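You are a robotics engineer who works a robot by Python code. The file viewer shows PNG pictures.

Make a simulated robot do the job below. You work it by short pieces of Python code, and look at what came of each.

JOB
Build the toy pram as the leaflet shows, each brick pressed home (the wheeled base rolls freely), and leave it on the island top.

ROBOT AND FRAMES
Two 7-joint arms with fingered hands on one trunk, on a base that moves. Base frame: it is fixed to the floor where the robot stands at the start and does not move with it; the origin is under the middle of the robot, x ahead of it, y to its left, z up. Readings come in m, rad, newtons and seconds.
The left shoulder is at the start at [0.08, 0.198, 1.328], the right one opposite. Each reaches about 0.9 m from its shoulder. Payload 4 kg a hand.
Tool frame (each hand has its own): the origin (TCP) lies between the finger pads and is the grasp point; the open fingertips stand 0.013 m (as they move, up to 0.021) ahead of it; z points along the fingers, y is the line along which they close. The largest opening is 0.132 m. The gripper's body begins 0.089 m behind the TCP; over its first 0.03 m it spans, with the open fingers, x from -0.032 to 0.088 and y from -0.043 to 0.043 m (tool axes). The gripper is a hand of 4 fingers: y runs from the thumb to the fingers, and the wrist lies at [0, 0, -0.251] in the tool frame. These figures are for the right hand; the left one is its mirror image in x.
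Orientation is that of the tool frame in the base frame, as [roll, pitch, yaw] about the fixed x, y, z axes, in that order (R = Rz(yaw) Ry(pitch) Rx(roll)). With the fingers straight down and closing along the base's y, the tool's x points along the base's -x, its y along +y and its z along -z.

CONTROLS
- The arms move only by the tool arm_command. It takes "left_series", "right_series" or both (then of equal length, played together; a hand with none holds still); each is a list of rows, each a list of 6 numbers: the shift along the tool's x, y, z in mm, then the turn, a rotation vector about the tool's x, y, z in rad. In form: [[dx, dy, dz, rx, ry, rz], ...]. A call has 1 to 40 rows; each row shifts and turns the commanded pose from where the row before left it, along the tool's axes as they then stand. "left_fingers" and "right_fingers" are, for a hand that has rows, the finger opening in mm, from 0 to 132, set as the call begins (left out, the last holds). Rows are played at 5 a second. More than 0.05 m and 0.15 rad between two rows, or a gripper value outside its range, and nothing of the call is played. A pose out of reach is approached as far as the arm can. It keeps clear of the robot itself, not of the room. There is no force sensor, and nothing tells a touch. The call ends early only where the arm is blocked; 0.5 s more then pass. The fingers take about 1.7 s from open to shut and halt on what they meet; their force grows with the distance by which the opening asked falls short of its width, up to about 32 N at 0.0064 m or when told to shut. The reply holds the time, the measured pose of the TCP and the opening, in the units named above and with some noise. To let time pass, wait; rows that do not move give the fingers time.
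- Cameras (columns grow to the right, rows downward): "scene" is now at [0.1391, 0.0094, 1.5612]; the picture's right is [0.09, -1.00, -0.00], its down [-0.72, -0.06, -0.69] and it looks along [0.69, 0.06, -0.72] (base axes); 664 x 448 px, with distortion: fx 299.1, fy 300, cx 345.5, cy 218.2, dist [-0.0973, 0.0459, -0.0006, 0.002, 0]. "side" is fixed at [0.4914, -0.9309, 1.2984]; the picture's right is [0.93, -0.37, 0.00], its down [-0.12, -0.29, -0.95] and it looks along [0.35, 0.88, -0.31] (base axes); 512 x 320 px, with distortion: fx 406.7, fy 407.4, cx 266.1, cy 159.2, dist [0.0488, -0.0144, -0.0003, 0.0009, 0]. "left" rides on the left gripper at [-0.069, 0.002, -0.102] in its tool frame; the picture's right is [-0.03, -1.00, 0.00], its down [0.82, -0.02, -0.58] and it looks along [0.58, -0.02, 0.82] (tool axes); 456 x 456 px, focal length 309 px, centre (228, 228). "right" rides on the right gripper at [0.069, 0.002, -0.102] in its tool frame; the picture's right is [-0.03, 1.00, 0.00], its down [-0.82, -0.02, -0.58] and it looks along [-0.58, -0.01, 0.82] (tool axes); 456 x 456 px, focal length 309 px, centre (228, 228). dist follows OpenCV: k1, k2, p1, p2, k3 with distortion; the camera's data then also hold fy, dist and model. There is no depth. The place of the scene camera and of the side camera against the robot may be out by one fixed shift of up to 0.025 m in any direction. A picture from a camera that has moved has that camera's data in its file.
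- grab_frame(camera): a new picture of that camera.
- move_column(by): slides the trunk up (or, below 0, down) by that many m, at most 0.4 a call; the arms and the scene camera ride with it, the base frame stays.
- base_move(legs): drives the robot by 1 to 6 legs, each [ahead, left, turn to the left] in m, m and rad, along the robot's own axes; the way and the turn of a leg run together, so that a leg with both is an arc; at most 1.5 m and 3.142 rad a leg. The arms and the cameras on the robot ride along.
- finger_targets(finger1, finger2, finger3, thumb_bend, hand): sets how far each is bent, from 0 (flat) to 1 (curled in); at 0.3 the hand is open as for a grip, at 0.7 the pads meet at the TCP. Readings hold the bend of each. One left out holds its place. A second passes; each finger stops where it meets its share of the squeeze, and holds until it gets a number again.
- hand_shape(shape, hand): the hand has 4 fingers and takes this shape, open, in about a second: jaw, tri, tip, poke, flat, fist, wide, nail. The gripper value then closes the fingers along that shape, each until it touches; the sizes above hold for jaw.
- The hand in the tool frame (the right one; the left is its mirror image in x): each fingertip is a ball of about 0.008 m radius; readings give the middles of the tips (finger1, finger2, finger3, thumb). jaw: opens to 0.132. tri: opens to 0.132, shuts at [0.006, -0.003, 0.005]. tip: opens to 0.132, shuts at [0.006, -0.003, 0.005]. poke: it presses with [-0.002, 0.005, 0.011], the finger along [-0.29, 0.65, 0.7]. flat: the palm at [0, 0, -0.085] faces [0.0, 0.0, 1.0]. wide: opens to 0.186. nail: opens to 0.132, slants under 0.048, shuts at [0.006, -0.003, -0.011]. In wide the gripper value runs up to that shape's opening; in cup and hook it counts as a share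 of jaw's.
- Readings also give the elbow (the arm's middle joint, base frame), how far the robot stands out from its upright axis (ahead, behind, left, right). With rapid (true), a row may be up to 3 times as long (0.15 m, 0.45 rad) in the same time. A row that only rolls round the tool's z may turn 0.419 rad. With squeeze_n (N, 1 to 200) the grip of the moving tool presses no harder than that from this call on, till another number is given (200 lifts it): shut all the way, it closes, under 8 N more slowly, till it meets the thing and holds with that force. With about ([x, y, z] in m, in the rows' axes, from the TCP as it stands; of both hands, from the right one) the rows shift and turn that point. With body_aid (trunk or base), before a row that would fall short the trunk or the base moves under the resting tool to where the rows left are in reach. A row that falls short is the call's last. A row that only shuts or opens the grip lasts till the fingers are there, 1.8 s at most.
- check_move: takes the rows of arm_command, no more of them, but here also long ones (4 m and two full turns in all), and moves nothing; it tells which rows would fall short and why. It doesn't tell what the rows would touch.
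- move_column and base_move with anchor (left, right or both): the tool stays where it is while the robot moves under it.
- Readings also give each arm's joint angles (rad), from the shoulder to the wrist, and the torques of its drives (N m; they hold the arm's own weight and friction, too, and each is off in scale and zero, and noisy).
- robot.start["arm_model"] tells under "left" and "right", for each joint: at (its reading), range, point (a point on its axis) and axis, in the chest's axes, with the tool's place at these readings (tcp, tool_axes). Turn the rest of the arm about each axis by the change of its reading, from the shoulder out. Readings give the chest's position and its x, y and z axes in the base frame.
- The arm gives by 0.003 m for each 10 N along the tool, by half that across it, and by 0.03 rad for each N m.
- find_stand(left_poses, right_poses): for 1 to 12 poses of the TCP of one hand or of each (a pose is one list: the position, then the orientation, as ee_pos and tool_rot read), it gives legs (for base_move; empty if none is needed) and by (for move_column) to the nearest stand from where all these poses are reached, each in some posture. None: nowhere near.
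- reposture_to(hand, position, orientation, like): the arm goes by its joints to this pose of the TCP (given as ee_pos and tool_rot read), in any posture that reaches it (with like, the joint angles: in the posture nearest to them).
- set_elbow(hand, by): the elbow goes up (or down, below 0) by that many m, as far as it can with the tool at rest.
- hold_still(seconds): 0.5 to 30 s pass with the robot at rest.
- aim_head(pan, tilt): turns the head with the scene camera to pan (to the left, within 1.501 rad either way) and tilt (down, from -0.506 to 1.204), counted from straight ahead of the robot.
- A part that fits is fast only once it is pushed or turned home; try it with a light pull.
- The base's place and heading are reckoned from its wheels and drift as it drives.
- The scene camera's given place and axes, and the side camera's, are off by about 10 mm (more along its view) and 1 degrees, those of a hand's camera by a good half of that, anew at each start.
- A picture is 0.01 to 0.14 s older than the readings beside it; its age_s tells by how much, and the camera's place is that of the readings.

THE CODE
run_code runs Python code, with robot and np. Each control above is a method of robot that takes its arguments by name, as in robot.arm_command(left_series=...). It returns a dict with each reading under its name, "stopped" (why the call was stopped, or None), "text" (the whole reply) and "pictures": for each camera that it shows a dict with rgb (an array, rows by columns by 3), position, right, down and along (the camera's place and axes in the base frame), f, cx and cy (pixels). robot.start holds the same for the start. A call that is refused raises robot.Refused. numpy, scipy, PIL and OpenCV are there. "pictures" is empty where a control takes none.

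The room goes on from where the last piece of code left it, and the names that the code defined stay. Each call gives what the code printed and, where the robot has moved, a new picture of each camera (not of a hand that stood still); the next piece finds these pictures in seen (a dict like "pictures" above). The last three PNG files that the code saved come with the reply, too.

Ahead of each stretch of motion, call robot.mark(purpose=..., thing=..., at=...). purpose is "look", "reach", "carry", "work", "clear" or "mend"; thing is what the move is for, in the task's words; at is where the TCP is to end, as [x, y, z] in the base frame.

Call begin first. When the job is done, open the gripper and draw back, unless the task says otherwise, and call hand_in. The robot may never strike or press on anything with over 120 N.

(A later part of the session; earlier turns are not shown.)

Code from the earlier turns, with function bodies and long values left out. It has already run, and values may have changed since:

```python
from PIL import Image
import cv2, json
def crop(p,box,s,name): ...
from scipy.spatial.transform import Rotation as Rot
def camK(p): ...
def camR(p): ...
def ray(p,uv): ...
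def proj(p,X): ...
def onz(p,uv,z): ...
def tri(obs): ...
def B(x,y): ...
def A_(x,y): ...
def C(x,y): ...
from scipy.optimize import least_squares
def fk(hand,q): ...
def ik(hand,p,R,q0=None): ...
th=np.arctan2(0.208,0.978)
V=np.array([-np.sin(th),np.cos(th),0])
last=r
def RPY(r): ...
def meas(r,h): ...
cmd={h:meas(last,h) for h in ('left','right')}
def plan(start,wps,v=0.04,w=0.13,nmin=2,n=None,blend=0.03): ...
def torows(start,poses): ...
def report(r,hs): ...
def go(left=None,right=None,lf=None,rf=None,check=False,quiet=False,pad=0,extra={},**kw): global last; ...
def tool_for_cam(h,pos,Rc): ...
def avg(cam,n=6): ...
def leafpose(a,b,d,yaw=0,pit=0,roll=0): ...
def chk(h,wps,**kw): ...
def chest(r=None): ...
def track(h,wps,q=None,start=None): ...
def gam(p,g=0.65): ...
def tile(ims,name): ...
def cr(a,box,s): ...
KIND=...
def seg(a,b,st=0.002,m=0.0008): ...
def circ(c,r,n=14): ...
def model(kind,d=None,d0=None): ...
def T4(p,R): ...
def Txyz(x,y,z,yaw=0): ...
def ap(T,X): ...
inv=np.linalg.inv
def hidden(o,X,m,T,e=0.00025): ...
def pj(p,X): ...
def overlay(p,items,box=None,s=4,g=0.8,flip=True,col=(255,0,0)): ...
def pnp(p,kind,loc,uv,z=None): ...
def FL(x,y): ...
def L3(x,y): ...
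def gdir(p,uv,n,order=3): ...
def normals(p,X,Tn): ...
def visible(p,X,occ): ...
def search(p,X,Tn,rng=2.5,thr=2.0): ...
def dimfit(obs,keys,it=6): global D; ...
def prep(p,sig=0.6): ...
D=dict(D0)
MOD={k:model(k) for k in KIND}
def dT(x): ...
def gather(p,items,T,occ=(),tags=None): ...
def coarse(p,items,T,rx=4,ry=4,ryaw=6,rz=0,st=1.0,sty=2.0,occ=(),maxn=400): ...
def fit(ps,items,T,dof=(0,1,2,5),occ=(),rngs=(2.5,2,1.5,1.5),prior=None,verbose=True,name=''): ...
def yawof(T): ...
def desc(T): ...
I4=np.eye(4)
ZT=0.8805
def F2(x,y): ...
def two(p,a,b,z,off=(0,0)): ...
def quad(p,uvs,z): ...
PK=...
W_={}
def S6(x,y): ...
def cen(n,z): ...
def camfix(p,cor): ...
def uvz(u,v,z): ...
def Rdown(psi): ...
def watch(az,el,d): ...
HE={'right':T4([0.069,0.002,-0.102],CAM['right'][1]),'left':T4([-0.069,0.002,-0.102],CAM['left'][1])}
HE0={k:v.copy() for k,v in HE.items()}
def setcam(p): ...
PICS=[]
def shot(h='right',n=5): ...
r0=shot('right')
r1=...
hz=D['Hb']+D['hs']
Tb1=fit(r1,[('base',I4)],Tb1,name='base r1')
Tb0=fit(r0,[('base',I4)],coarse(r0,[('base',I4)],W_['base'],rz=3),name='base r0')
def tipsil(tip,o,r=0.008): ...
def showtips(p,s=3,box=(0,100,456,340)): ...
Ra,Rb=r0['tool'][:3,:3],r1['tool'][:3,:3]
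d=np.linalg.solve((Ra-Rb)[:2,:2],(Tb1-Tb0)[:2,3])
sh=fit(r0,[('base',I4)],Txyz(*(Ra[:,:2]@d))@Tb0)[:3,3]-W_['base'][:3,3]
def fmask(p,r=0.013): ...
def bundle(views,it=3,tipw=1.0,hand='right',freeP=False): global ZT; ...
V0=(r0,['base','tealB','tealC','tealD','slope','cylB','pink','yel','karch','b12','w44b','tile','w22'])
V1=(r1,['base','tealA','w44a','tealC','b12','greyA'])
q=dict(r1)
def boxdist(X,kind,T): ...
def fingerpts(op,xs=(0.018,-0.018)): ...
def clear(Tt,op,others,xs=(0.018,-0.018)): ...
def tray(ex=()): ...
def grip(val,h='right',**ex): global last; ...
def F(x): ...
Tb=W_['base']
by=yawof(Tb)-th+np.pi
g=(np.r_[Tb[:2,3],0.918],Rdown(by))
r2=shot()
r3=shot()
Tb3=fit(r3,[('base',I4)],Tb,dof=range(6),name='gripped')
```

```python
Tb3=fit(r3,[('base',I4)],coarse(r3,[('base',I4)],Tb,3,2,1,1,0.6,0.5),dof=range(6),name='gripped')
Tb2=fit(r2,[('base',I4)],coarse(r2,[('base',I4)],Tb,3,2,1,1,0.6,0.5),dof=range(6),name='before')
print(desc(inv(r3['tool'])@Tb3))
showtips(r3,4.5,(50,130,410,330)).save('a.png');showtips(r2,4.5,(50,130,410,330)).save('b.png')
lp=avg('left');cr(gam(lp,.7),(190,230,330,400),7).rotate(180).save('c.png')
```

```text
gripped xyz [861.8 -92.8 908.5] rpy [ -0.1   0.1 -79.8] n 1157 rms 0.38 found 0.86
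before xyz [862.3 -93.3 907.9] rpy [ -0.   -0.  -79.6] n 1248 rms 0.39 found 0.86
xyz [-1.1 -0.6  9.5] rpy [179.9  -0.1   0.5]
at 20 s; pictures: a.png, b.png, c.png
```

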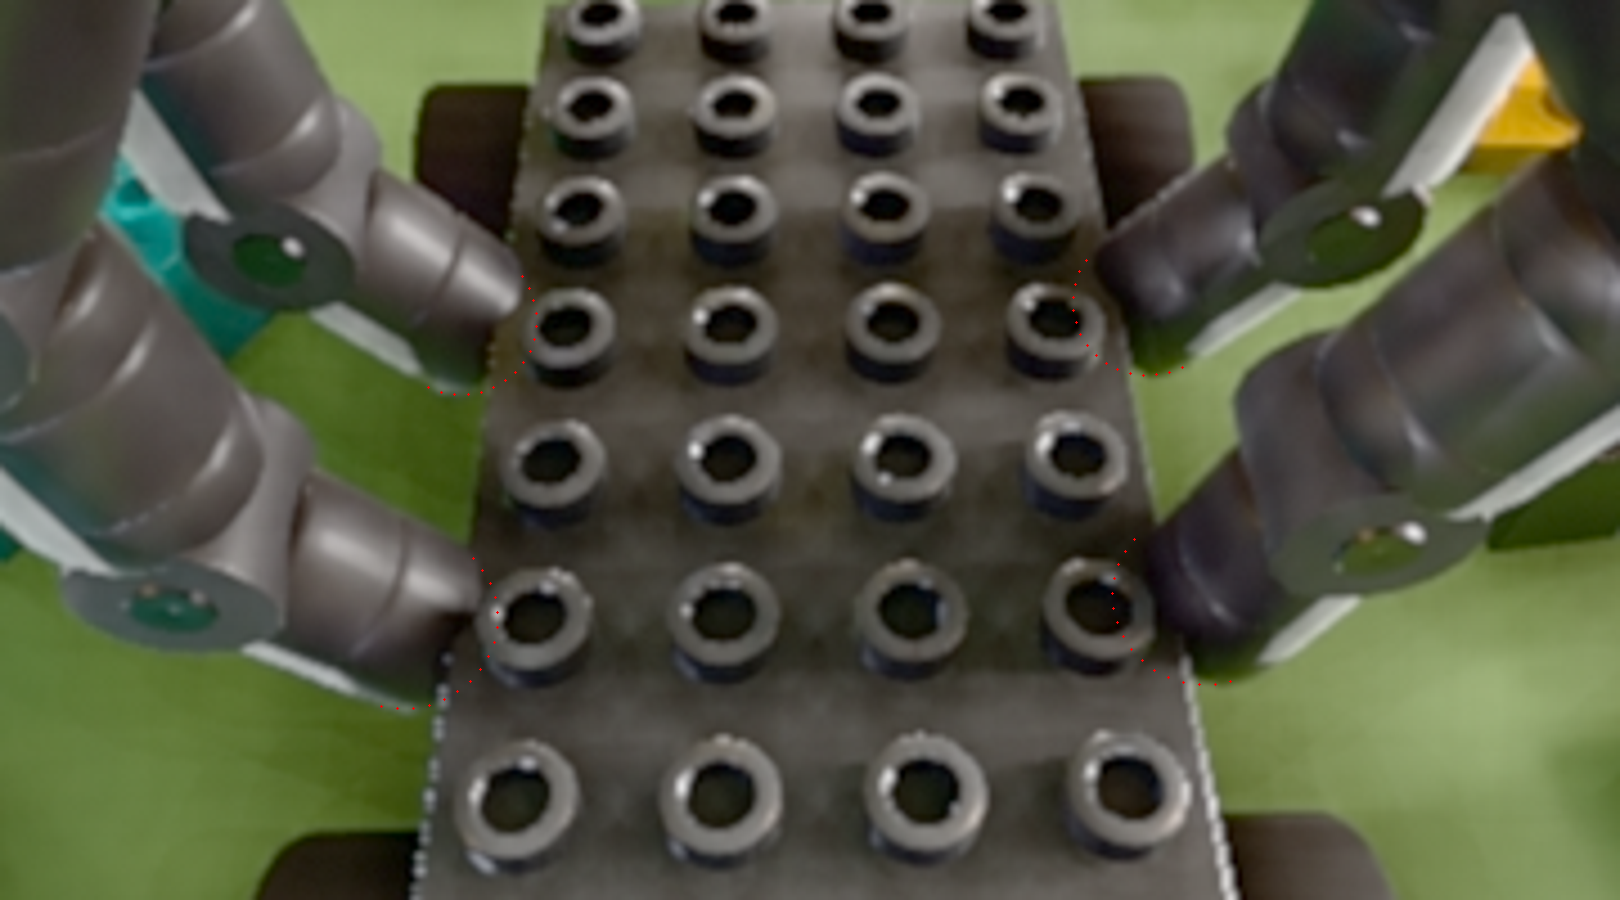

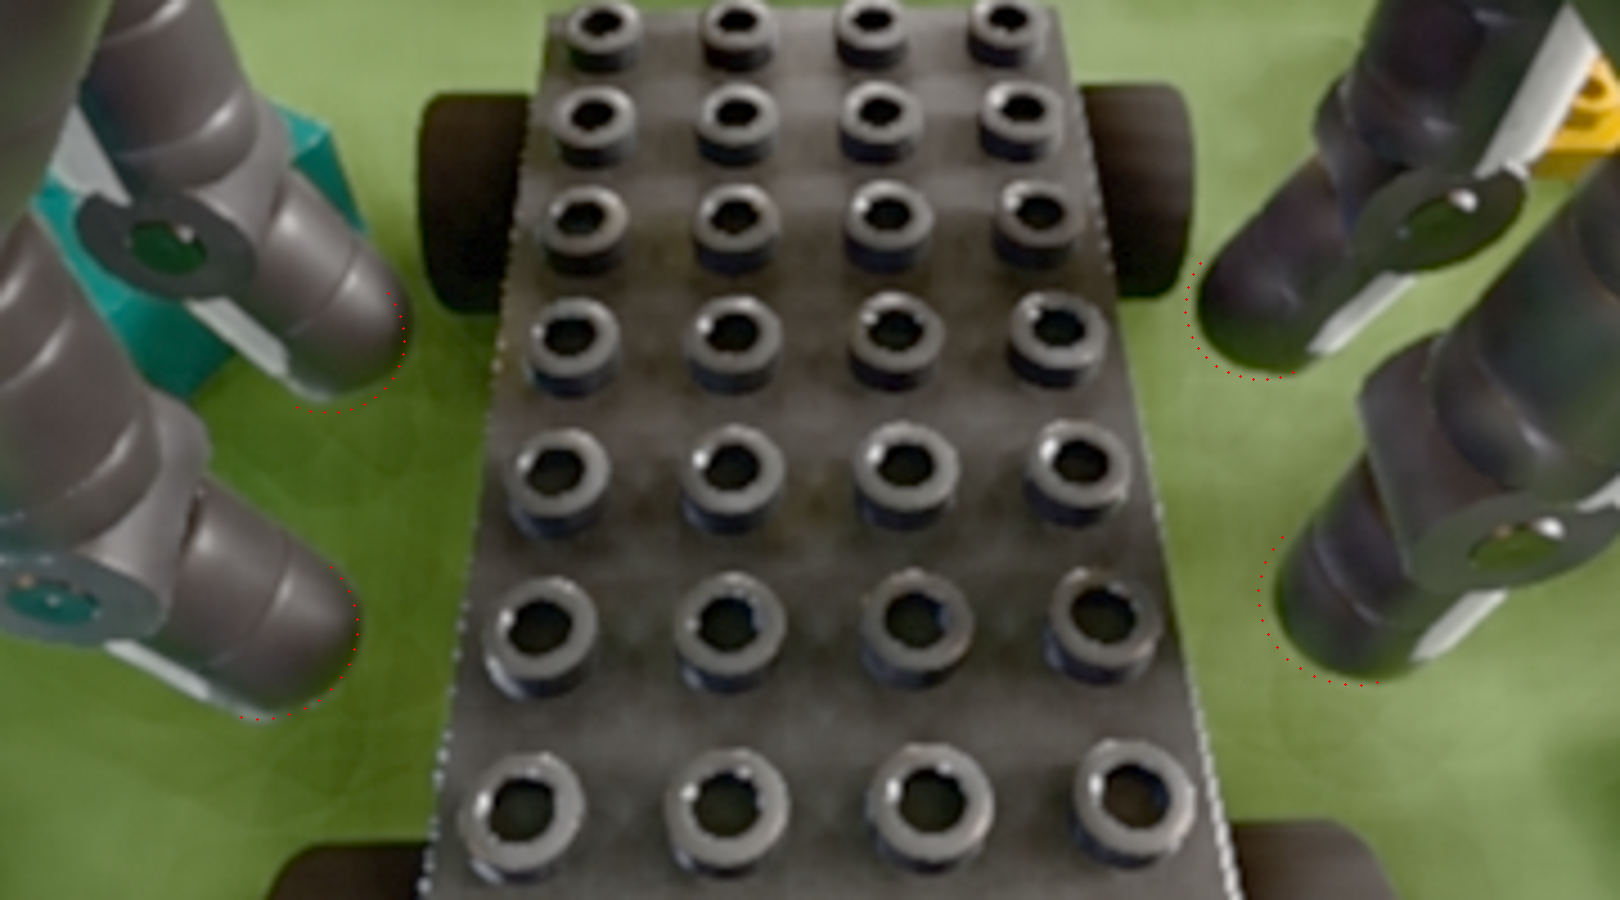

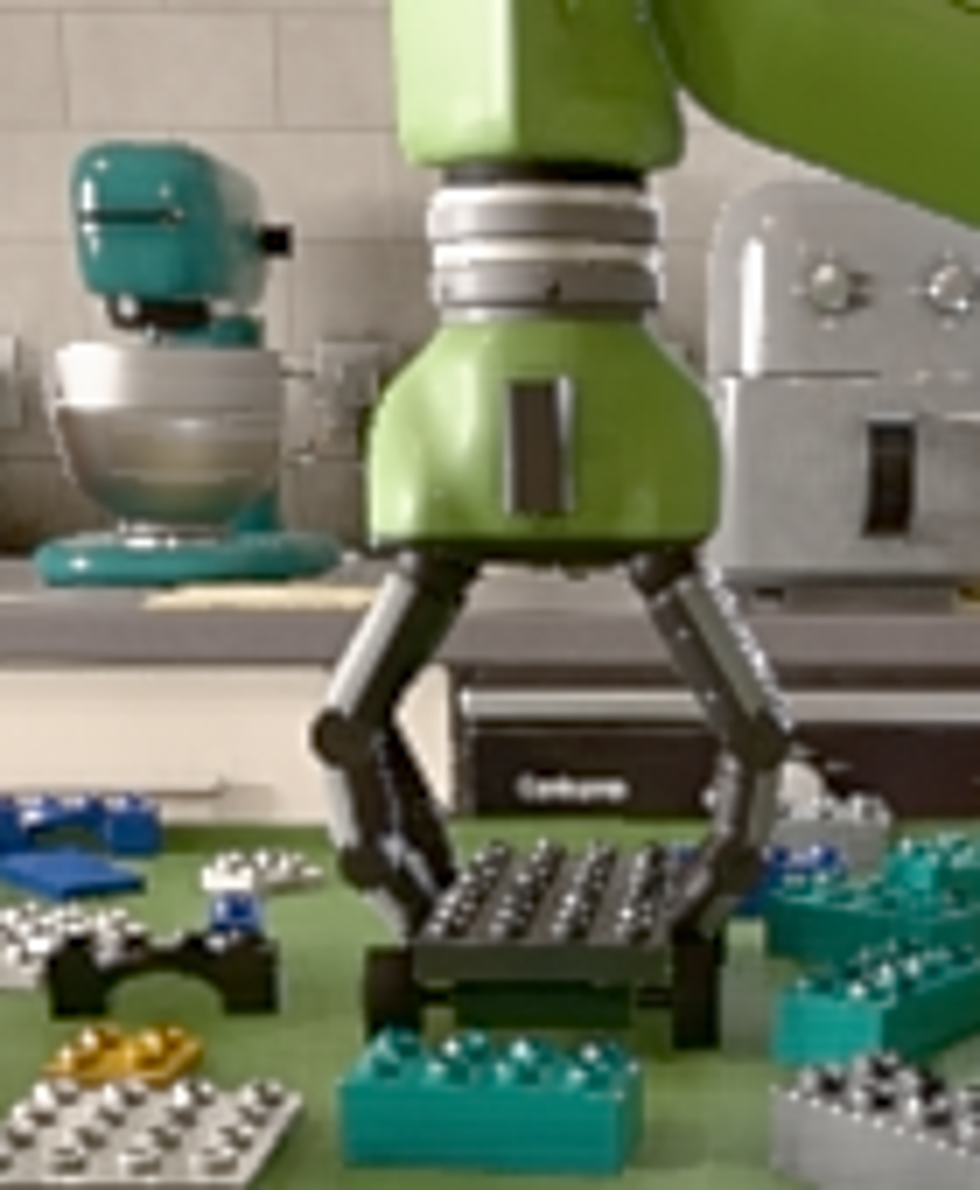

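```python
p0,R0=cmd['right'];Rb=Rdown(np.pi/2);pe=uvz(0.78,0.05,0.9155)
W=[(p0+[0,0,0.05],R0),(pe+[0,0,0.05],Rb),(pe+[0,0,0.012],Rb)]
print(chk('right',W+[(pe,Rb)]))
robot.mark(purpose='carry',thing='the wheeled base',at=F(pe))
go(right=W,rf=50,v=0.03,blend=0.02)
r4=shot();fmask(r4)
Ti=inv(r3['tool'])@Tb3
Tb4=fit(r4,[('base',I4)],coarse(r4,[('base',I4)],r4['tool']@Ti,2,2,1,2,0.7,0.5),dof=range(6),name='held');print(desc(inv(r4['tool'])@Tb4),last['right_fingertips'],last['right_joint torques'])
lp=avg('left');cr(gam(lp,.7),(128,140,328,340),5).rotate(180).save('c.png')
```

```text
(13, 'every row is in reach')
t 23.8 stopped None chest z 1.3273
right pos [0.7502 0.2117 0.9279] uvz [0.7778 0.051  0.9279] err mm [-2.3348  0.5334  0.4   ] rot err [-0.0011  0.0004 -0.0008] open 0.0565 q [-0.806, 0.302, 0.798, 0.777, 2.236, 2.393, -0.112]
held xyz [752.8 212.5 918. ] rpy [ -0.1   0.2 -78.4] n 1155 rms 0.48 found 0.91
xyz [-1.2 -0.5  9.5] rpy [179.9  -0.2   0.4] [[0.0178, 0.037, 0.0052], [-0.0182, 0.0365, 0.005], [-0.018, -0.0366, 0.0049], [0.0176, -0.0359, 0.0048]] [0.6, 10.48, 17.05, 5.43, -0.24, 0.14, -0.05]
at 24 s; pictures: scene, right, side, c.png
```

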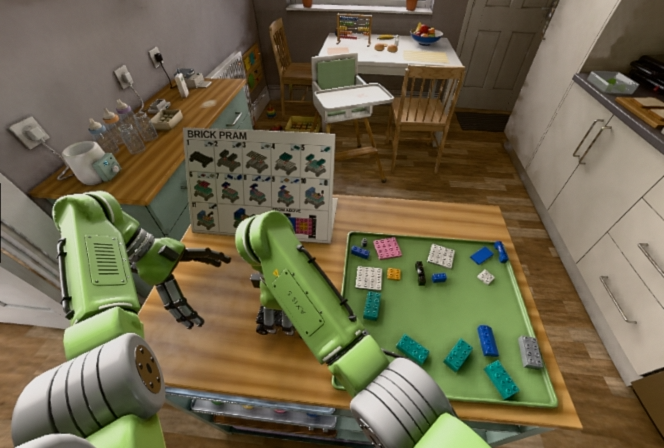

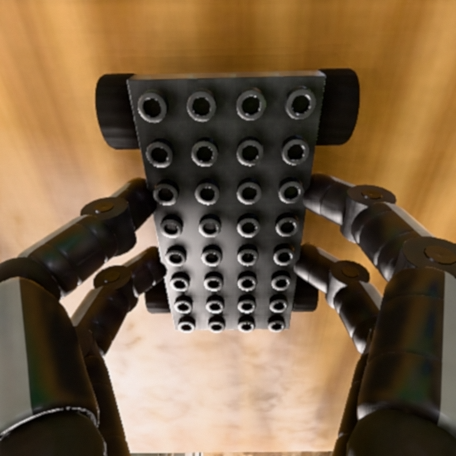

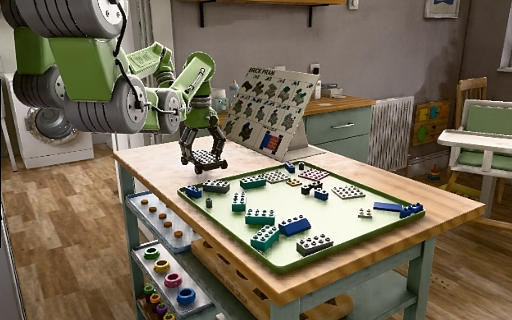

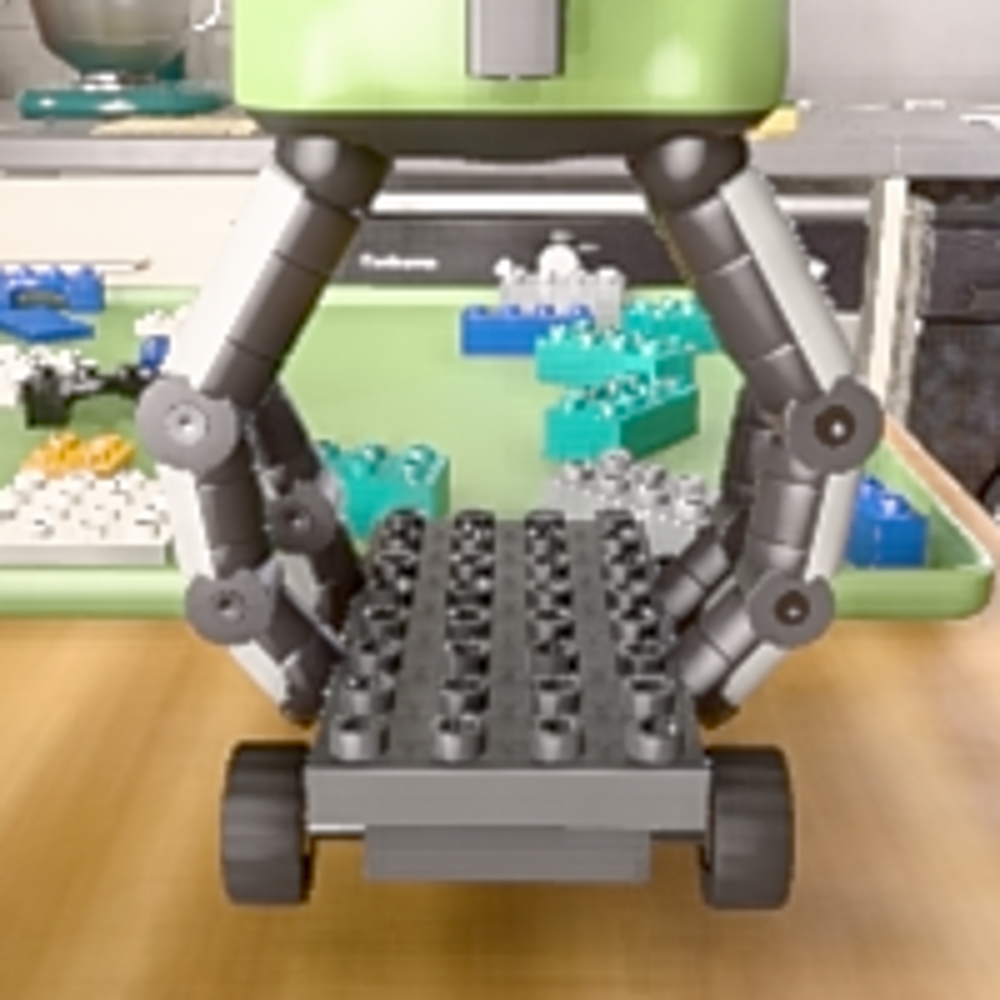

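```python
def raw(h,poses,f=None,**ex):
    global last
    a={h+'_series':torows(cmd[h],poses)}
    if f is not None: a[h+'_fingers']=float(f)
    last=robot.arm_command(**a,**ex);cmd[h]=poses[-1];report(last,[h]);print('   torq',last[h+'_joint torques']);return last
def zline(dzs,h='right'):
    p,R=cmd[h];return [(p+[0,0,d*1e-3],R) for d in dzs]
raw('right',zline([-5,-9,-11.5,-12.5]))
l5=avg('left');r5=shot()
robot.mark(purpose='clear',thing='the wheeled base',at=F(cmd['right'][0]+[0,0,0.045]))
raw('right',zline([0,0,6,20,36,45]),f=82)
r6=shot();fmask(r6);l6=avg('left')
Tb5=r5['tool']@Ti
Tb6=fit(r6,[('base',I4)],coarse(r6,[('base',I4)],Tb5,4,3,2,3,0.8,1),dof=range(6),name='standing');print(desc(Tb5))
tile([cr(gam(l5,.7),(158,140,298,280),6).rotate(180),cr(gam(l6,.7),(158,140,298,280),6).rotate(180)],'c.png')
```

```text
t 24.8 stopped None chest z 1.3273
right pos [0.7513 0.2104 0.9162] uvz [0.7786 0.0495 0.9162] err mm [-1.2348 -0.7666  1.2   ] rot err [ 0.0011 -0.0004 -0.0008] open 0.0565 q [-0.805, 0.3, 0.763, 0.792, 2.264, 2.353, -0.086]
   torq [1.36, 10.36, 16.14, 5.72, -0.18, 0.06, -0.01]
t 27.5 stopped None chest z 1.3273
right pos [0.7514 0.2108 0.9594] uvz [0.7788 0.0499 0.9594] err mm [-1.1348 -0.3666 -0.6   ] rot err [ 0.0011 -0.0004 -0.0008] open 0.0806 q [-0.805, 0.298, 0.892, 0.74, 2.159, 2.498, -0.192]
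   torq [-0.07, 10.16, 16.74, 5.45, -0.42, 0.25, -0.12]
standing xyz [752.5 212.1 904. ] rpy [ -0.1  -0.4 -78.3] n 1265 rms 0.50 found 0.96
xyz [752.9 212.4 905.5] rpy [ -0.1   0.1 -78.5]
at 28 s; pictures: scene, right, side, c.png
```

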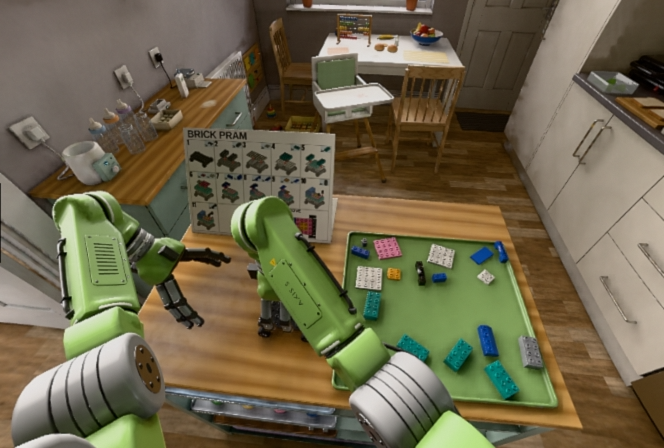

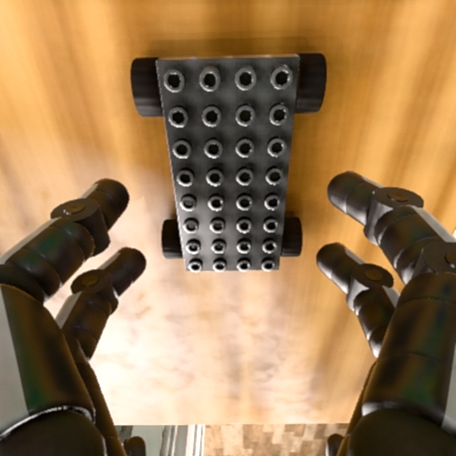

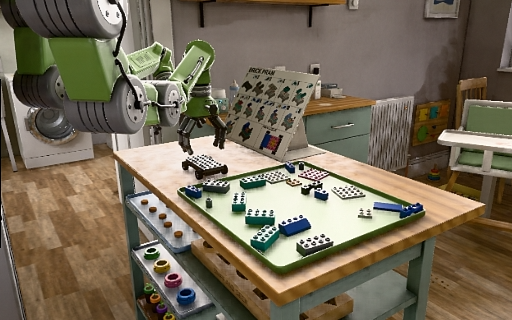

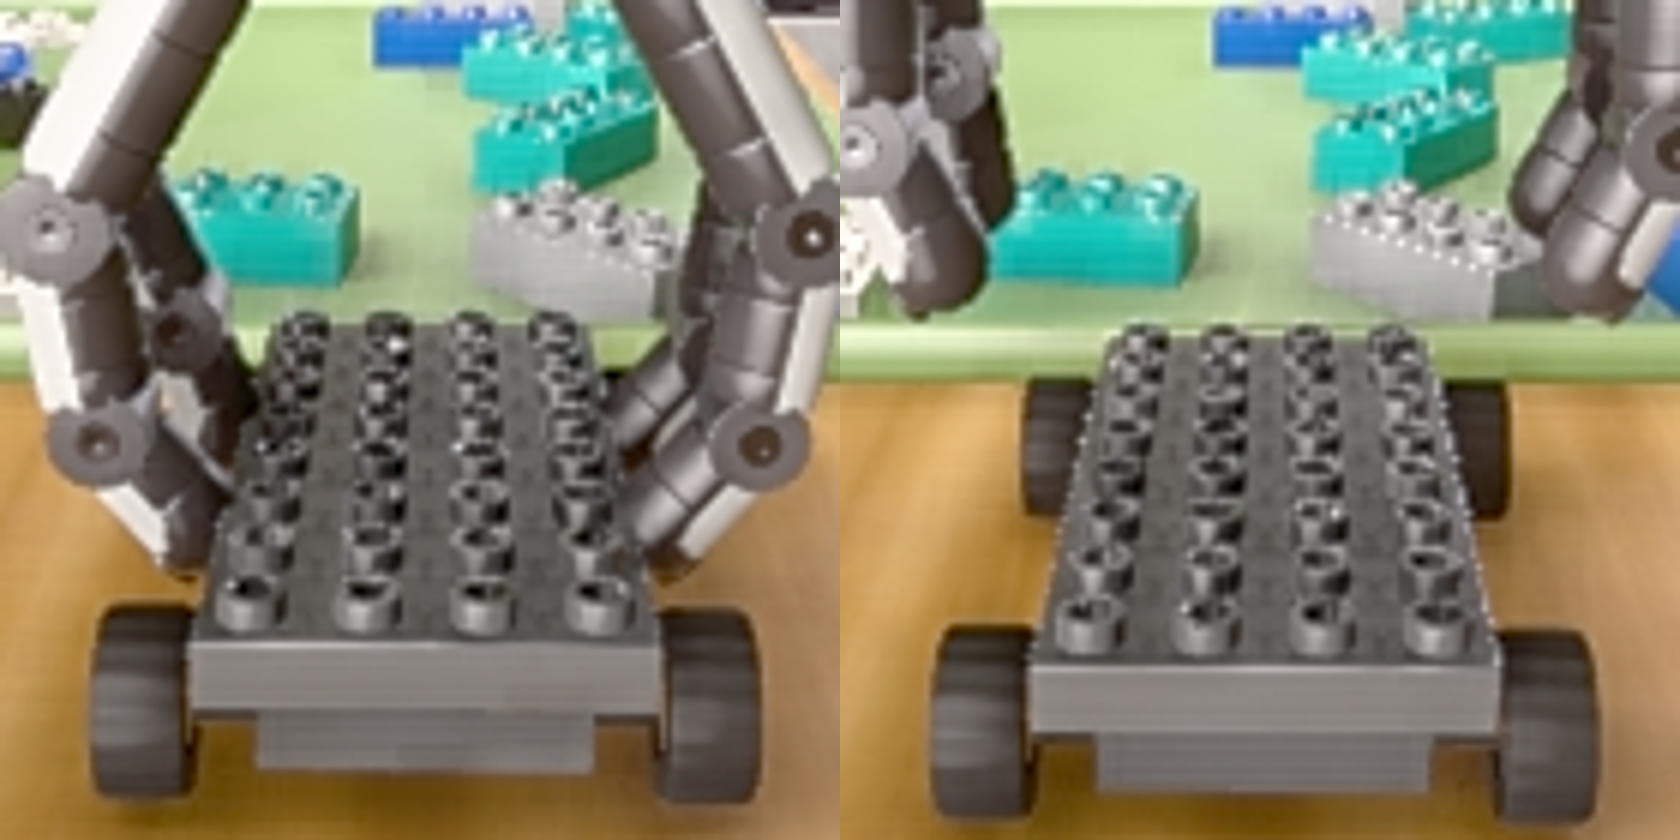

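```python
W_.pop('base')
for p,uv in ((r1,F2(550,280)),(r3,F2(550,143))): X=onz(p,uv,ZT);print('rim foot v',X@V)
for z in (0.008,0.010,0.012,0.015): print(z,[round(onz(p,uv,ZT+z)@V,4) for p,uv in ((r1,F2(550,249)),(r3,F2(550,109)))])
mm=1e-3;hp=np.pi/2
LOC={'base':Txyz(0,0,-D['Hb']),'greyA':Txyz(-.032,0,0,hp),'greyB':Txyz(.032,0,0,hp),'w44a':Txyz(-.032,0,.0192),'w44b':Txyz(.032,0,.0192),
 'tealD':Txyz(0,.016,.0256),'tealB':Txyz(0,-.016,.0256),'tealA':Txyz(-.048,0,.0256,hp),'tealC':Txyz(.048,0,.0256,hp),'pink':Txyz(.016,0,.0448),'w22':Txyz(-.032,0,.0448),
 'b13a':Txyz(-.04,.024,.0448),'b13b':Txyz(-.04,-.024,.0448),'b12':Txyz(-.056,0,.0448,hp),'barch':Txyz(-.024,0,.064,hp),'slope':Txyz(-.048,0,.064,-hp),'yel':Txyz(.016,0,.0512),
 'tile':Txyz(-.032,0,.0832,hp),'cylA':Txyz(.056,.024,.0448),'cylB':Txyz(.056,-.024,.0448),'karch':Txyz(.056,0,.064,hp)}
built=['base']
def items(ns=None): return [(PK[n],LOC[n]) for n in (ns or built)]
TP=Txyz(*(Tb6[:3,3]+[0,0,D['Hb']-0.0005]),yawof(Tb6))
# left camera pose from the base
def L6(x,y): return (297.5-(x-840)/6,279.5-y/6)
pts=np.array([[-.056,.024,.0037],[-.056,-.024,.0037],[.056,.024,.0037],[.056,-.024,.0037],[-.0637,.0317,0],[-.0637,-.0317,0],[-.0637,.0317,-.0096],[-.0637,-.0317,-.0096]])
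uv=np.array([L6(1088,609),L6(1441,612),L6(1147,332),L6(1391,333),L6(1032,661),L6(1500,664),L6(1034,730),L6(1498,733)])
def withpose(p,Tc):
    p['position']=Tc[:3,3].copy();p['right'],p['down'],p['along']=Tc[:3,:3].T.copy();p['_R']=Tc[:3,:3].copy();return p
Tc0=T4(l6['position'],camR(l6))
r=least_squares(lambda x:np.r_[(pj(withpose(l6,Tc0@dT(x)),ap(TP,pts))-uv).ravel(),x[3:]*.5],np.zeros(6));print(r.x,r.fun)
TCL=Tc0@dT(r.x);withpose(l6,TCL)
Tl=fit(l6,items(),TP,dof=range(6),name='left');TCL=TP@inv(Tl)@TCL;withpose(l6,TCL)
overlay(l6,[(k,TP@L) for k,L in items()],s=8).save('a.png')
def graspT(T,psi0,hball,end=False,xoff=0,along=0,sym=np.pi):
    """tool pose for a part at T; psi nearest to psi0; xoff: tool x of the part's centre"""
    ps=yawof(T)-th+(hp if end else 0);ps=ps+sym*round((psi0-ps)/sym);R=Rdown(ps)
    return np.r_[T[:2,3],T[2,3]+hball+0.005]-R[:,0]*xoff,R
def hover(g,dz=0.05): return (g[0]+[0,0,dz],g[1])
def lookpart(n,rz=2):
    p=shot();fmask(p);k=[(PK[n],I4)];oc=[(PK[m],W_[m]) for m in W_ if m!=n and np.linalg.norm(W_[m][:3,3]-W_[n][:3,3])<.1]
    T=coarse(p,k,W_[n],6,6,0 if PK[n]=='cyl' else 8,0,1,2,oc);T=coarse(p,k,T,1.4,1.4,0 if PK[n]=='cyl' else 1,rz,.7,1,oc)
    T=fit(p,k,T,dof=(0,1,2) if PK[n]=='cyl' else (0,1,2,5),occ=oc,name=n,prior=[0,0,1,0,0,0]);print(' was',desc(W_[n]));overlay(p,[(PK[n],T)],s=5).save('a.png');return p,T
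g=graspT(W_['greyA'],-0.9,0.014);print(clear(T4(*g),.046,tray(['greyA'])))
p0,R0=cmd['right'];hv=hover(g)
print(chk('right',[hv,g]))
robot.mark(purpose='reach',thing='grey 2x4 brick (step 2)',at=F(g[0]))
go(right=[hv],rf=48)
p,T=lookpart('greyA')
```

```text
rim foot v -0.07066219828573134
rim foot v -0.06283201560775983
0.008 [np.float64(-0.0606), np.float64(-0.0547)]
0.01 [np.float64(-0.0638), np.float64(-0.0592)]
0.012 [np.float64(-0.0669), np.float64(-0.0637)]
0.015 [np.float64(-0.0717), np.float64(-0.0704)]
[ 1.3115  6.8319 -3.0507 -0.8218  0.1331 -0.033 ] [-0.5949 -0.4511  0.1595 -0.2937  0.2273  0.0958 -0.1881  0.0648  0.3648 -0.4438 -0.2004 -0.4232  0.2335  0.7471  0.0035  0.7552 -0.4109  0.0666 -0.0165]
left xyz [752.1 214.8 914.4] rpy [ -0.1   0.  -78.2] n 1200 rms 0.57 found 0.98
[(0.6, 'b13b'), (21.8, 'tealA'), (37.3, 'cylB')]
(22, 'every row is in reach')
t 32.2 stopped None chest z 1.3492
right pos [0.7404 0.0434 0.9549] uvz [ 0.7332 -0.1116  0.9549] err mm [-0.4668  0.2966  0.9878] rot err [-0.0007 -0.0019  0.0041] open 0.0476 q [-0.59, -0.298, 1.068, 1.3, 1.826, 2.88, 1.695]
greyA xyz [741.5  43.6 884.3] rpy [  0.    0.  -37.7] n 394 rms 0.38 found 0.98
 was xyz [740.9  43.1 884.9] rpy [  0.    0.  -37.6]
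at 32 s; pictures: scene, right, side, a.png
```

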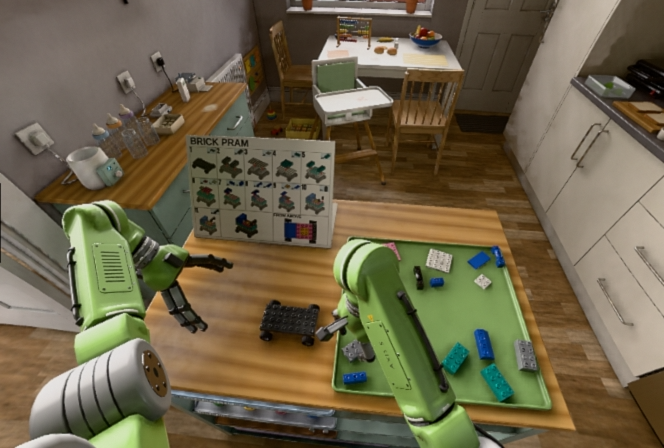

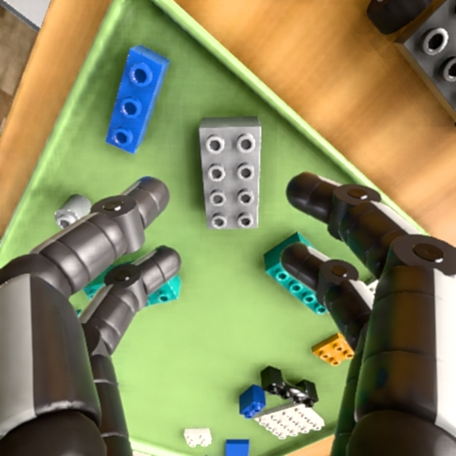

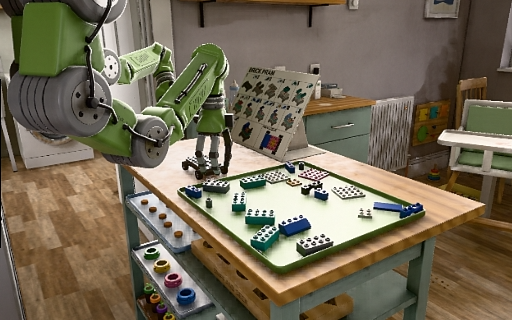

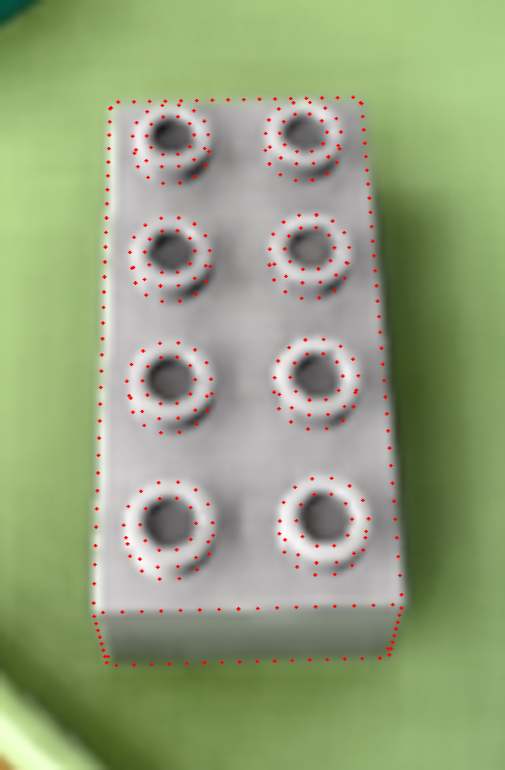

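```python
def upd(p,ns,r=5):
    for n in ns:
        k=[(PK[n],I4)];oc=[(PK[m],W_[m]) for m in W_ if m!=n and np.linalg.norm(W_[m][:3,3]-W_[n][:3,3])<.1]
        T=fit(p,k,coarse(p,k,W_[n],r,r,0 if PK[n]=='cyl' else 8,0,1,2,oc),dof=(0,1) if PK[n]=='cyl' else (0,1,5),occ=oc,name=n);print('   was',desc(W_[n]));W_[n]=T
upd(p,['b13b'])
T[2,3]=ZT;W_['greyA']=T
g=graspT(T,-0.9,0.014,xoff=0.002);print(clear(T4(*g),.042,tray(['greyA'])))
def inhand(n,Tguess,p=None,r=2,dof=range(6),pri=(0,0,0.5,.5,.5,0),occ=(),show='a.png'):
    p=p or shot();fmask(p);k=[(PK[n],I4)]
    T=coarse(p,k,Tguess,r,r,0 if PK[n]=='cyl' else 3,1.4,.7,1,occ);T=fit(p,k,T,dof=[d for d in dof if not(PK[n]=='cyl' and d==5)],prior=pri,occ=occ,name='held '+n)
    Ti=inv(p['tool'])@T;print('  in tool',desc(Ti))
    if show: overlay(p,[(PK[n],T)],s=5).save(show)
    return p,Ti
if clear(T4(*g),.042,tray(['greyA']))[0][0]>1:
    go(right=[(g[0]+[0,0,0.025],g[1]),g],rf=42,v=0.02,blend=0.01)
    grip(15)
    p,TI=inhand('greyA',T)
```

```text
b13b xyz [678.2  32.4 884.9] rpy [  0.    0.  -65.8] n 217 rms 0.54 found 0.91
   was xyz [680.6  32.8 884.9] rpy [  0.    0.  -68.2]
[(4.6, 'b13b'), (20.0, 'tealA'), (37.1, 'tealB')]
t 33.5 stopped None chest z 1.3492
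right pos [0.743  0.0419 0.9037] uvz [ 0.7355 -0.1136  0.9037] err mm [-0.0805 -0.4803 -0.2122] rot err [-0.0008 -0.0019  0.0032] open 0.0422 q [-0.583, -0.169, 0.712, 1.471, 1.997, 2.693, 1.861]
t 34.8 stopped None chest z 1.3492
right pos [0.7442 0.0426 0.905 ] uvz [ 0.7368 -0.1131  0.905 ] err mm [1.1195 0.2197 1.0878] rot err [ 0.0021 -0.0016  0.0052] open 0.0233 q [-0.583, -0.171, 0.714, 1.471, 1.997, 2.695, 1.859]
[[0.0185, 0.016, 0.0042], [-0.0185, 0.0162, 0.0038], [-0.0183, -0.0172, 0.0046], [0.0175, -0.0167, 0.004]] [0.65, 0.65, 0.65, 0.63]
held greyA xyz [741.5  43.1 884.1] rpy [ -0.3   0.1 -37.4] n 234 rms 0.40 found 0.96
  in tool xyz [ 1.7 -0.4 19.8] rpy [179.7  -0.1 179.7]
at 35 s; pictures: scene, right, side, a.png
```

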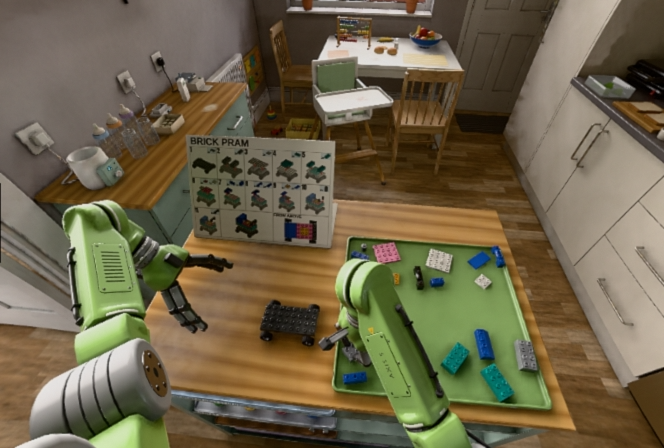

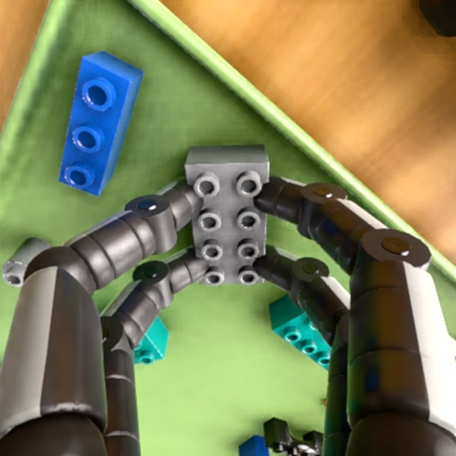

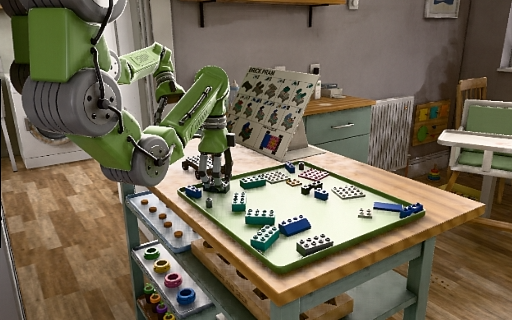

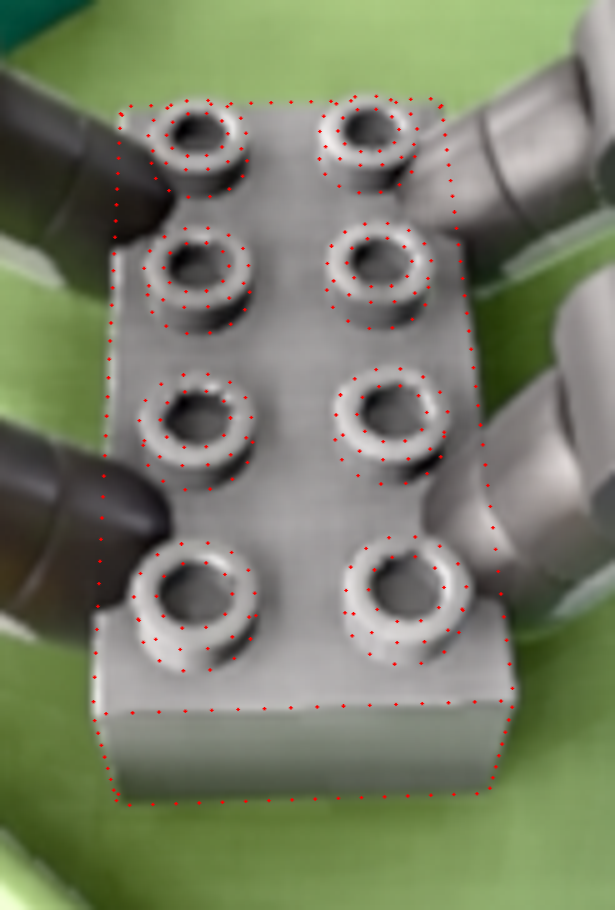

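```python
def seatpose(n,TI,psi0,dz=0,sym=np.pi,level=True):
    best=None
    for k in range(int(round(2*np.pi/sym))):
        L=LOC[n]@Txyz(0,0,0,k*sym);Tt=TP@L@inv(TI);ps=np.arctan2(-Tt[1,0],-Tt[0,0])-th;e=abs((ps-psi0+np.pi)%(2*np.pi)-np.pi)
        if best is None or e<best[0]: best=(e,L,Tt,ps)
    _,L,Tt,ps=best;LOC[n]=L
    if level:
        R=Rdown(ps);R=Rot.from_euler('z',yawof(TP@L)-yawof(T4([0,0,0],R)@TI)).as_matrix()@R
        return (TP@L)[:3,3]-R@TI[:3,3]+[0,0,dz],R
    return Tt[:3,3]+[0,0,dz],Tt[:3,:3]
def carry(n,TI,psi0,thing,dz=0.009,sym=np.pi,ztop=None):
    t=seatpose(n,TI,psi0,dz,sym);p0,R0=cmd['right']
    top=max(TP[2,3]+LOC[m][2,3]+MOD[PK[m]]['h'] for m in built)+0.004
    zc=max(top+0.014+max(TI[2,3],0.013),p0[2]+0.04,t[0][2]+0.015)
    W=[(np.r_[p0[:2],zc],R0),(np.r_[t[0][:2],zc+0.004],t[1]),t]
    c=chk('right',W,v=0.03,blend=0.015)
    if 'every row' not in c[1]: print(c);return False
    robot.mark(purpose='carry',thing=thing,at=F(t[0]-[0,0,dz]));go(right=W,v=0.03,blend=0.015);return True
def relstr(n,Trel):
    E=inv(LOC[n])@Trel;R=LOC[n][:3,:3];return 'dXYZ %s rot %s'%(np.round(R@E[:3,3]*1000,2),np.round(np.degrees(R@Rot.from_matrix(E[:3,:3]).as_rotvec()),2))
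def measure(n,TI,r=3,left=True,rr=1.4):
    """pram and held part in one picture"""
    global TP,TCL
    p=shot();fmask(p);k=[(PK[n],I4)];Tg=p['tool']@TI
    Tg=coarse(p,k,Tg,rr,rr,0 if PK[n]=='cyl' else 2,1.4,.7,1)
    Th=fit(p,k,Tg,dof=[d for d in range(6) if not(PK[n]=='cyl' and d>=3)],prior=(0,0,.5,.5,.5,0),name='held')
    oc=[(PK[n],Th)];T=coarse(p,items(),TP,r,r,1,1.6,.8,1,oc,maxn=300);T=fit(p,items(),T,dof=range(6),occ=oc,prior=(0,0,0,2,2,0),name='pram')
    TP=T;TI=inv(p['tool'])@Th;rel=inv(TP)@Th;print('R:',relstr(n,rel),'| in tool',desc(TI))
    ims=[overlay(p,[(k_,TP@L) for k_,L in items()]+[(PK[n],Th)],s=None)]
    if left:
        l=withpose(avg('left'),TCL);fingers(l,p);T2=coarse(l,items(),TP,1,4,0,4,1,1,oc,maxn=300);T2=fit(l,items(),T2,dof=(1,2,3),occ=oc,verbose=False);TCL=TP@inv(T2)@TCL;withpose(l,TCL)
        oc2=[(k_,TP@L) for k_,L in items()];Tl=fit(l,k,Th,dof=(0,1,2) ,occ=oc2,verbose=False,prior=(.7,.7,.7,0,0,0));print('L:',relstr(n,inv(TP)@Tl))
        ims.append(overlay(l,oc2+[(PK[n],Th)],s=None));globals()['lastL']=l
    tile(ims,'a.png');globals()['lastR']=p
    return TI
def fingers(l,p):
    m=np.zeros((456,456),np.uint8)
    for t in p['tips']:
        s=np.sign(t[1]);a=abs(t[1]);ch=np.array([t,[t[0],s*(a+.017),t[2]-.014],[t[0],s*(.046+a*.3),-.042],[t[0],s*.03,-.085]])
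        X=ap(p['tool'],ch);q=pj(l,X)
        for i in range(3): cv2.line(m,tuple(int(x) for x in q[i]),tuple(int(x) for x in q[i+1]),1,int(.017*309/np.linalg.norm(X[i]-l['position'])))
    l['mask']=m>0
if carry('greyA',TI,0,'grey 2x4 brick (step 2)'):
    TI=measure('greyA',TI);print(last['right_fingertips'],last['right_joint torques'])
```

```text
t 37.5 stopped None chest z 1.3499
right pos [0.7464 0.2432 0.9423] uvz [0.7807 0.0826 0.9423] err mm [-1.2891 -0.9092  0.3767] rot err [-0.0043 -0.0019 -0.0006] open 0.0232 q [-0.843, 0.51, 0.461, 0.911, 2.225, 2.403, 1.497]
held xyz [746.2 243.3 922.9] rpy [-0.8  0.  11.6] n 237 rms 0.49 found 0.98
pram xyz [752.9 213.3 910.9] rpy [ -0.    0.8 -78.1] n 506 rms 0.43 found 0.85
R: dXYZ [ 1.15 -0.36 11.53] rot [-0.02 -1.66 -0.38] | in tool xyz [ 1.6 -0.5 19. ] rpy [179.2  -0.  179.9]
L: dXYZ [ 2.01  0.2  11.16] rot [-0.02 -1.66 -0.38]
[[0.0185, 0.016, 0.0042], [-0.0185, 0.0162, 0.0038], [-0.0183, -0.0172, 0.0046], [0.0175, -0.0167, 0.004]] [1.25, 11.44, 15.54, 5.09, -0.23, 0.34, -0.03]
at 38 s; pictures: scene, right, side, a.png
```

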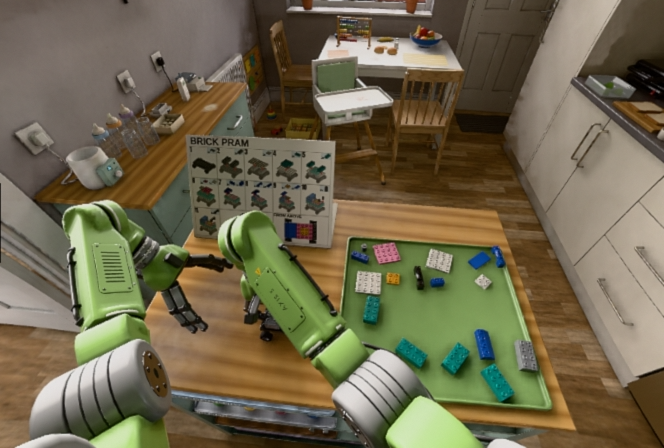

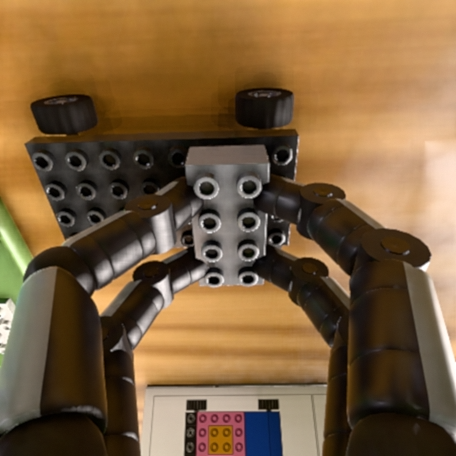

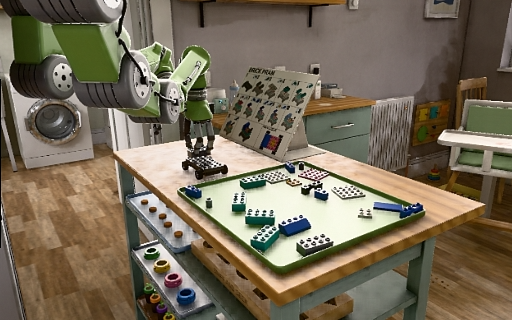

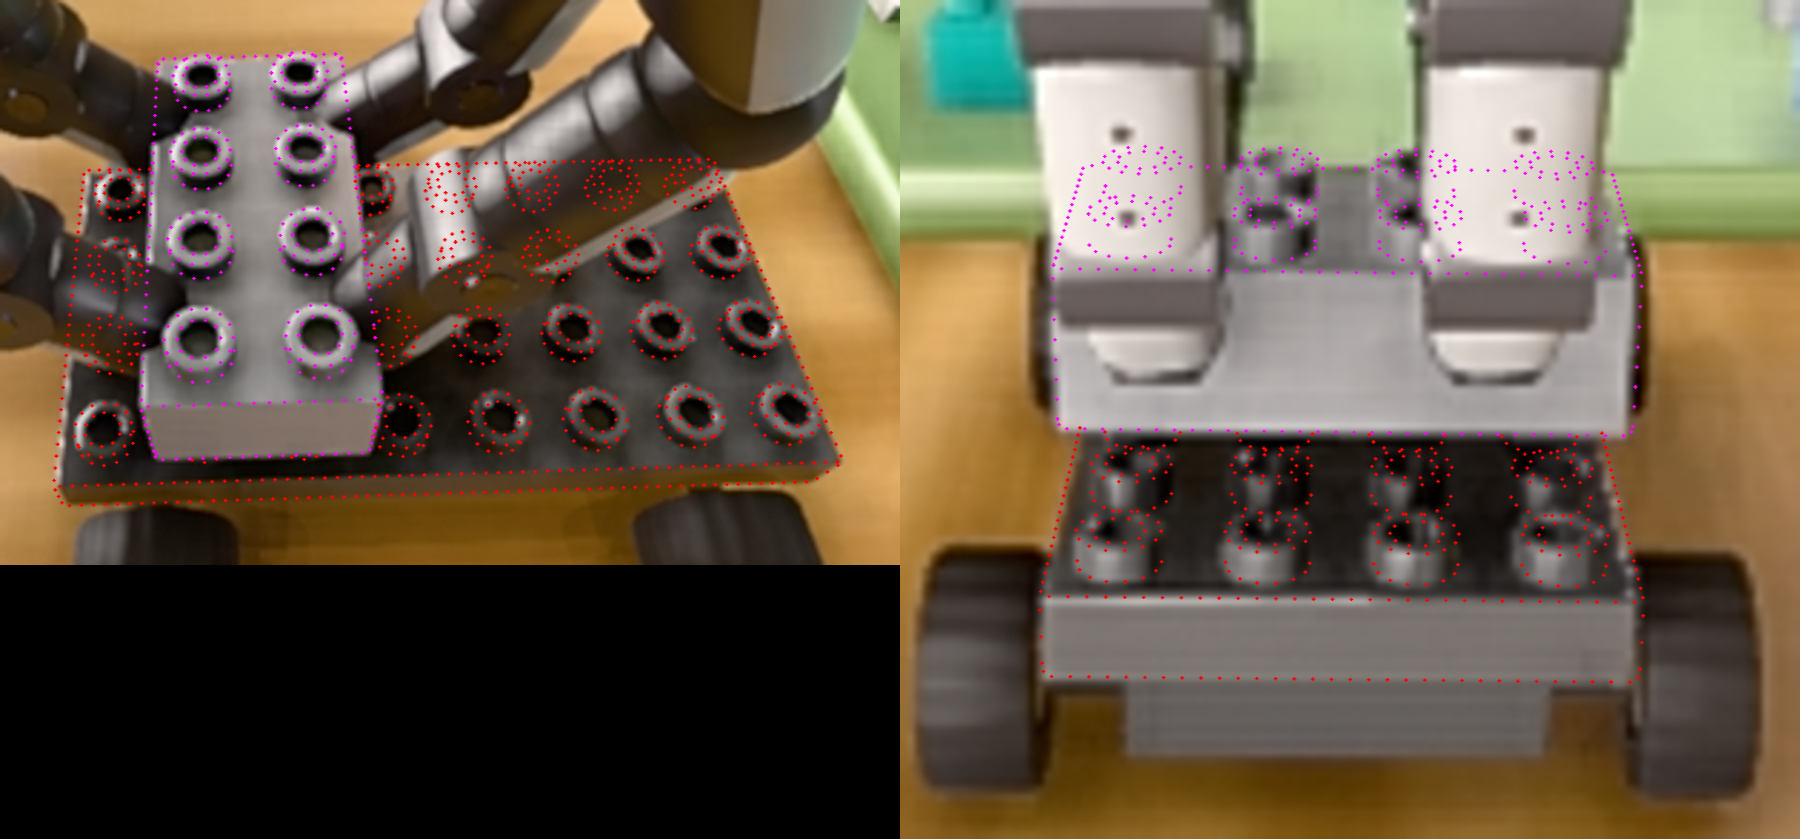

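```python
def shot(h='right',n=5):
    p=avg(h,n);p['hand']=h;p['cmd']=T4(*cmd[h]);p['tool']=T4(*meas(last,h));p['tips']=np.array(last[h+'_fingertips']);p['t']=last['time_s']
    PICS.append(p);return setcam(p)
def lev(T): return Txyz(*T[:3,3],yawof(T))
def measure(n,TI,r=3,left=True,rr=1.4,tp=6):
    global TP,TCL,REL
    p=shot();fmask(p);k=[(PK[n],I4)];Tg=p['tool']@TI
    if tp>=6: Tg=lev(Tg)
    Tg=coarse(p,k,Tg,rr,rr,0 if PK[n]=='cyl' else 2,1.4,.7,1)
    Th=fit(p,k,Tg,dof=[d for d in range(6) if not(PK[n]=='cyl' and d>=3)],prior=(0,0,.5,tp,tp,0),name='held')
    oc=[(PK[n],Th)];T=coarse(p,items(),lev(TP),r,r,1,1.6,.8,1,oc,maxn=300);T=fit(p,items(),T,occ=oc,name='pram')
    TP=T;TI=inv(p['tool'])@Th;REL=inv(TP)@Th;print('R:',relstr(n,REL),'| in tool',desc(TI))
    ims=[overlay(p,[(k_,TP@L) for k_,L in items()]+[(PK[n],Th)],s=None)]
    if left:
        l=withpose(avg('left'),TCL);fingers(l,p);T2=coarse(l,items(),TP,1,4,0,4,1,1,oc,maxn=300);T2=fit(l,items(),T2,dof=(1,2,3),occ=oc,verbose=False);TCL=TP@inv(T2)@TCL;withpose(l,TCL)
        oc2=[(k_,TP@L) for k_,L in items()];Tl=fit(l,k,Th,dof=(0,1,2) ,occ=oc2,verbose=False,prior=(.7,.7,.7,0,0,0));print('L:',relstr(n,inv(TP)@Tl))
        ims.append(overlay(l,oc2+[(PK[n],Th)],s=None));globals()['lastL']=l
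    tile(ims,'a.png');globals()['lastR']=p
    return TI
def corr(n,dz,gain=1.0,dxy=None,yaw=True):
    """commanded pose that puts the held part dz mm over its seat"""
    p,R=cmd['right'];E=REL[:3,3]-LOC[n][:3,3]
    if dxy is not None: E=np.r_[np.array(dxy)*1e-3,E[2]]
    dy=-(yawof(REL)-yawof(LOC[n])+np.pi)%(2*np.pi)-np.pi if yaw and PK[n]!='cyl' else 0
    dy=(dy+np.pi)%(2*np.pi)-np.pi
    Rz=Rot.from_euler('z',dy*gain).as_matrix();c=(TP@REL)[:3,3]-meas(last,'right')[0]
    return p+c-Rz@c+TP[:3,:3]@np.array([-E[0]*gain,-E[1]*gain,dz*1e-3-E[2]]),Rz@R
def nudge(t,n=3,**kw): return raw('right',plan(cmd['right'],[t],n=n),**kw)
TI=measure('greyA',TI)
t=corr('greyA',5.5);print((t[0]-cmd['right'][0])*1000,Rot.from_matrix(t[1]@cmd['right'][1].T).as_rotvec())
```

```text
held xyz [744.9 242.6 923.3] rpy [-0.  -0.  11.7] n 238 rms 0.49 found 0.97
pram xyz [751.7 212.4 911.2] rpy [  0.    0.  -78.3] n 499 rms 0.45 found 0.87
R: dXYZ [ 0.98 -0.6  12.19] rot [ 0.01 -0.03  0.02] | in tool xyz [ 1.6 -0.2 19. ] rpy [-179.8   -0.   179.6]
L: dXYZ [ 0.12  0.21 11.58] rot [ 0.01 -0.03  0.02]
[ 0.3844  1.0786 -6.6863] [ 0.      0.     -0.0004]
at 38 s; pictures: a.png
```

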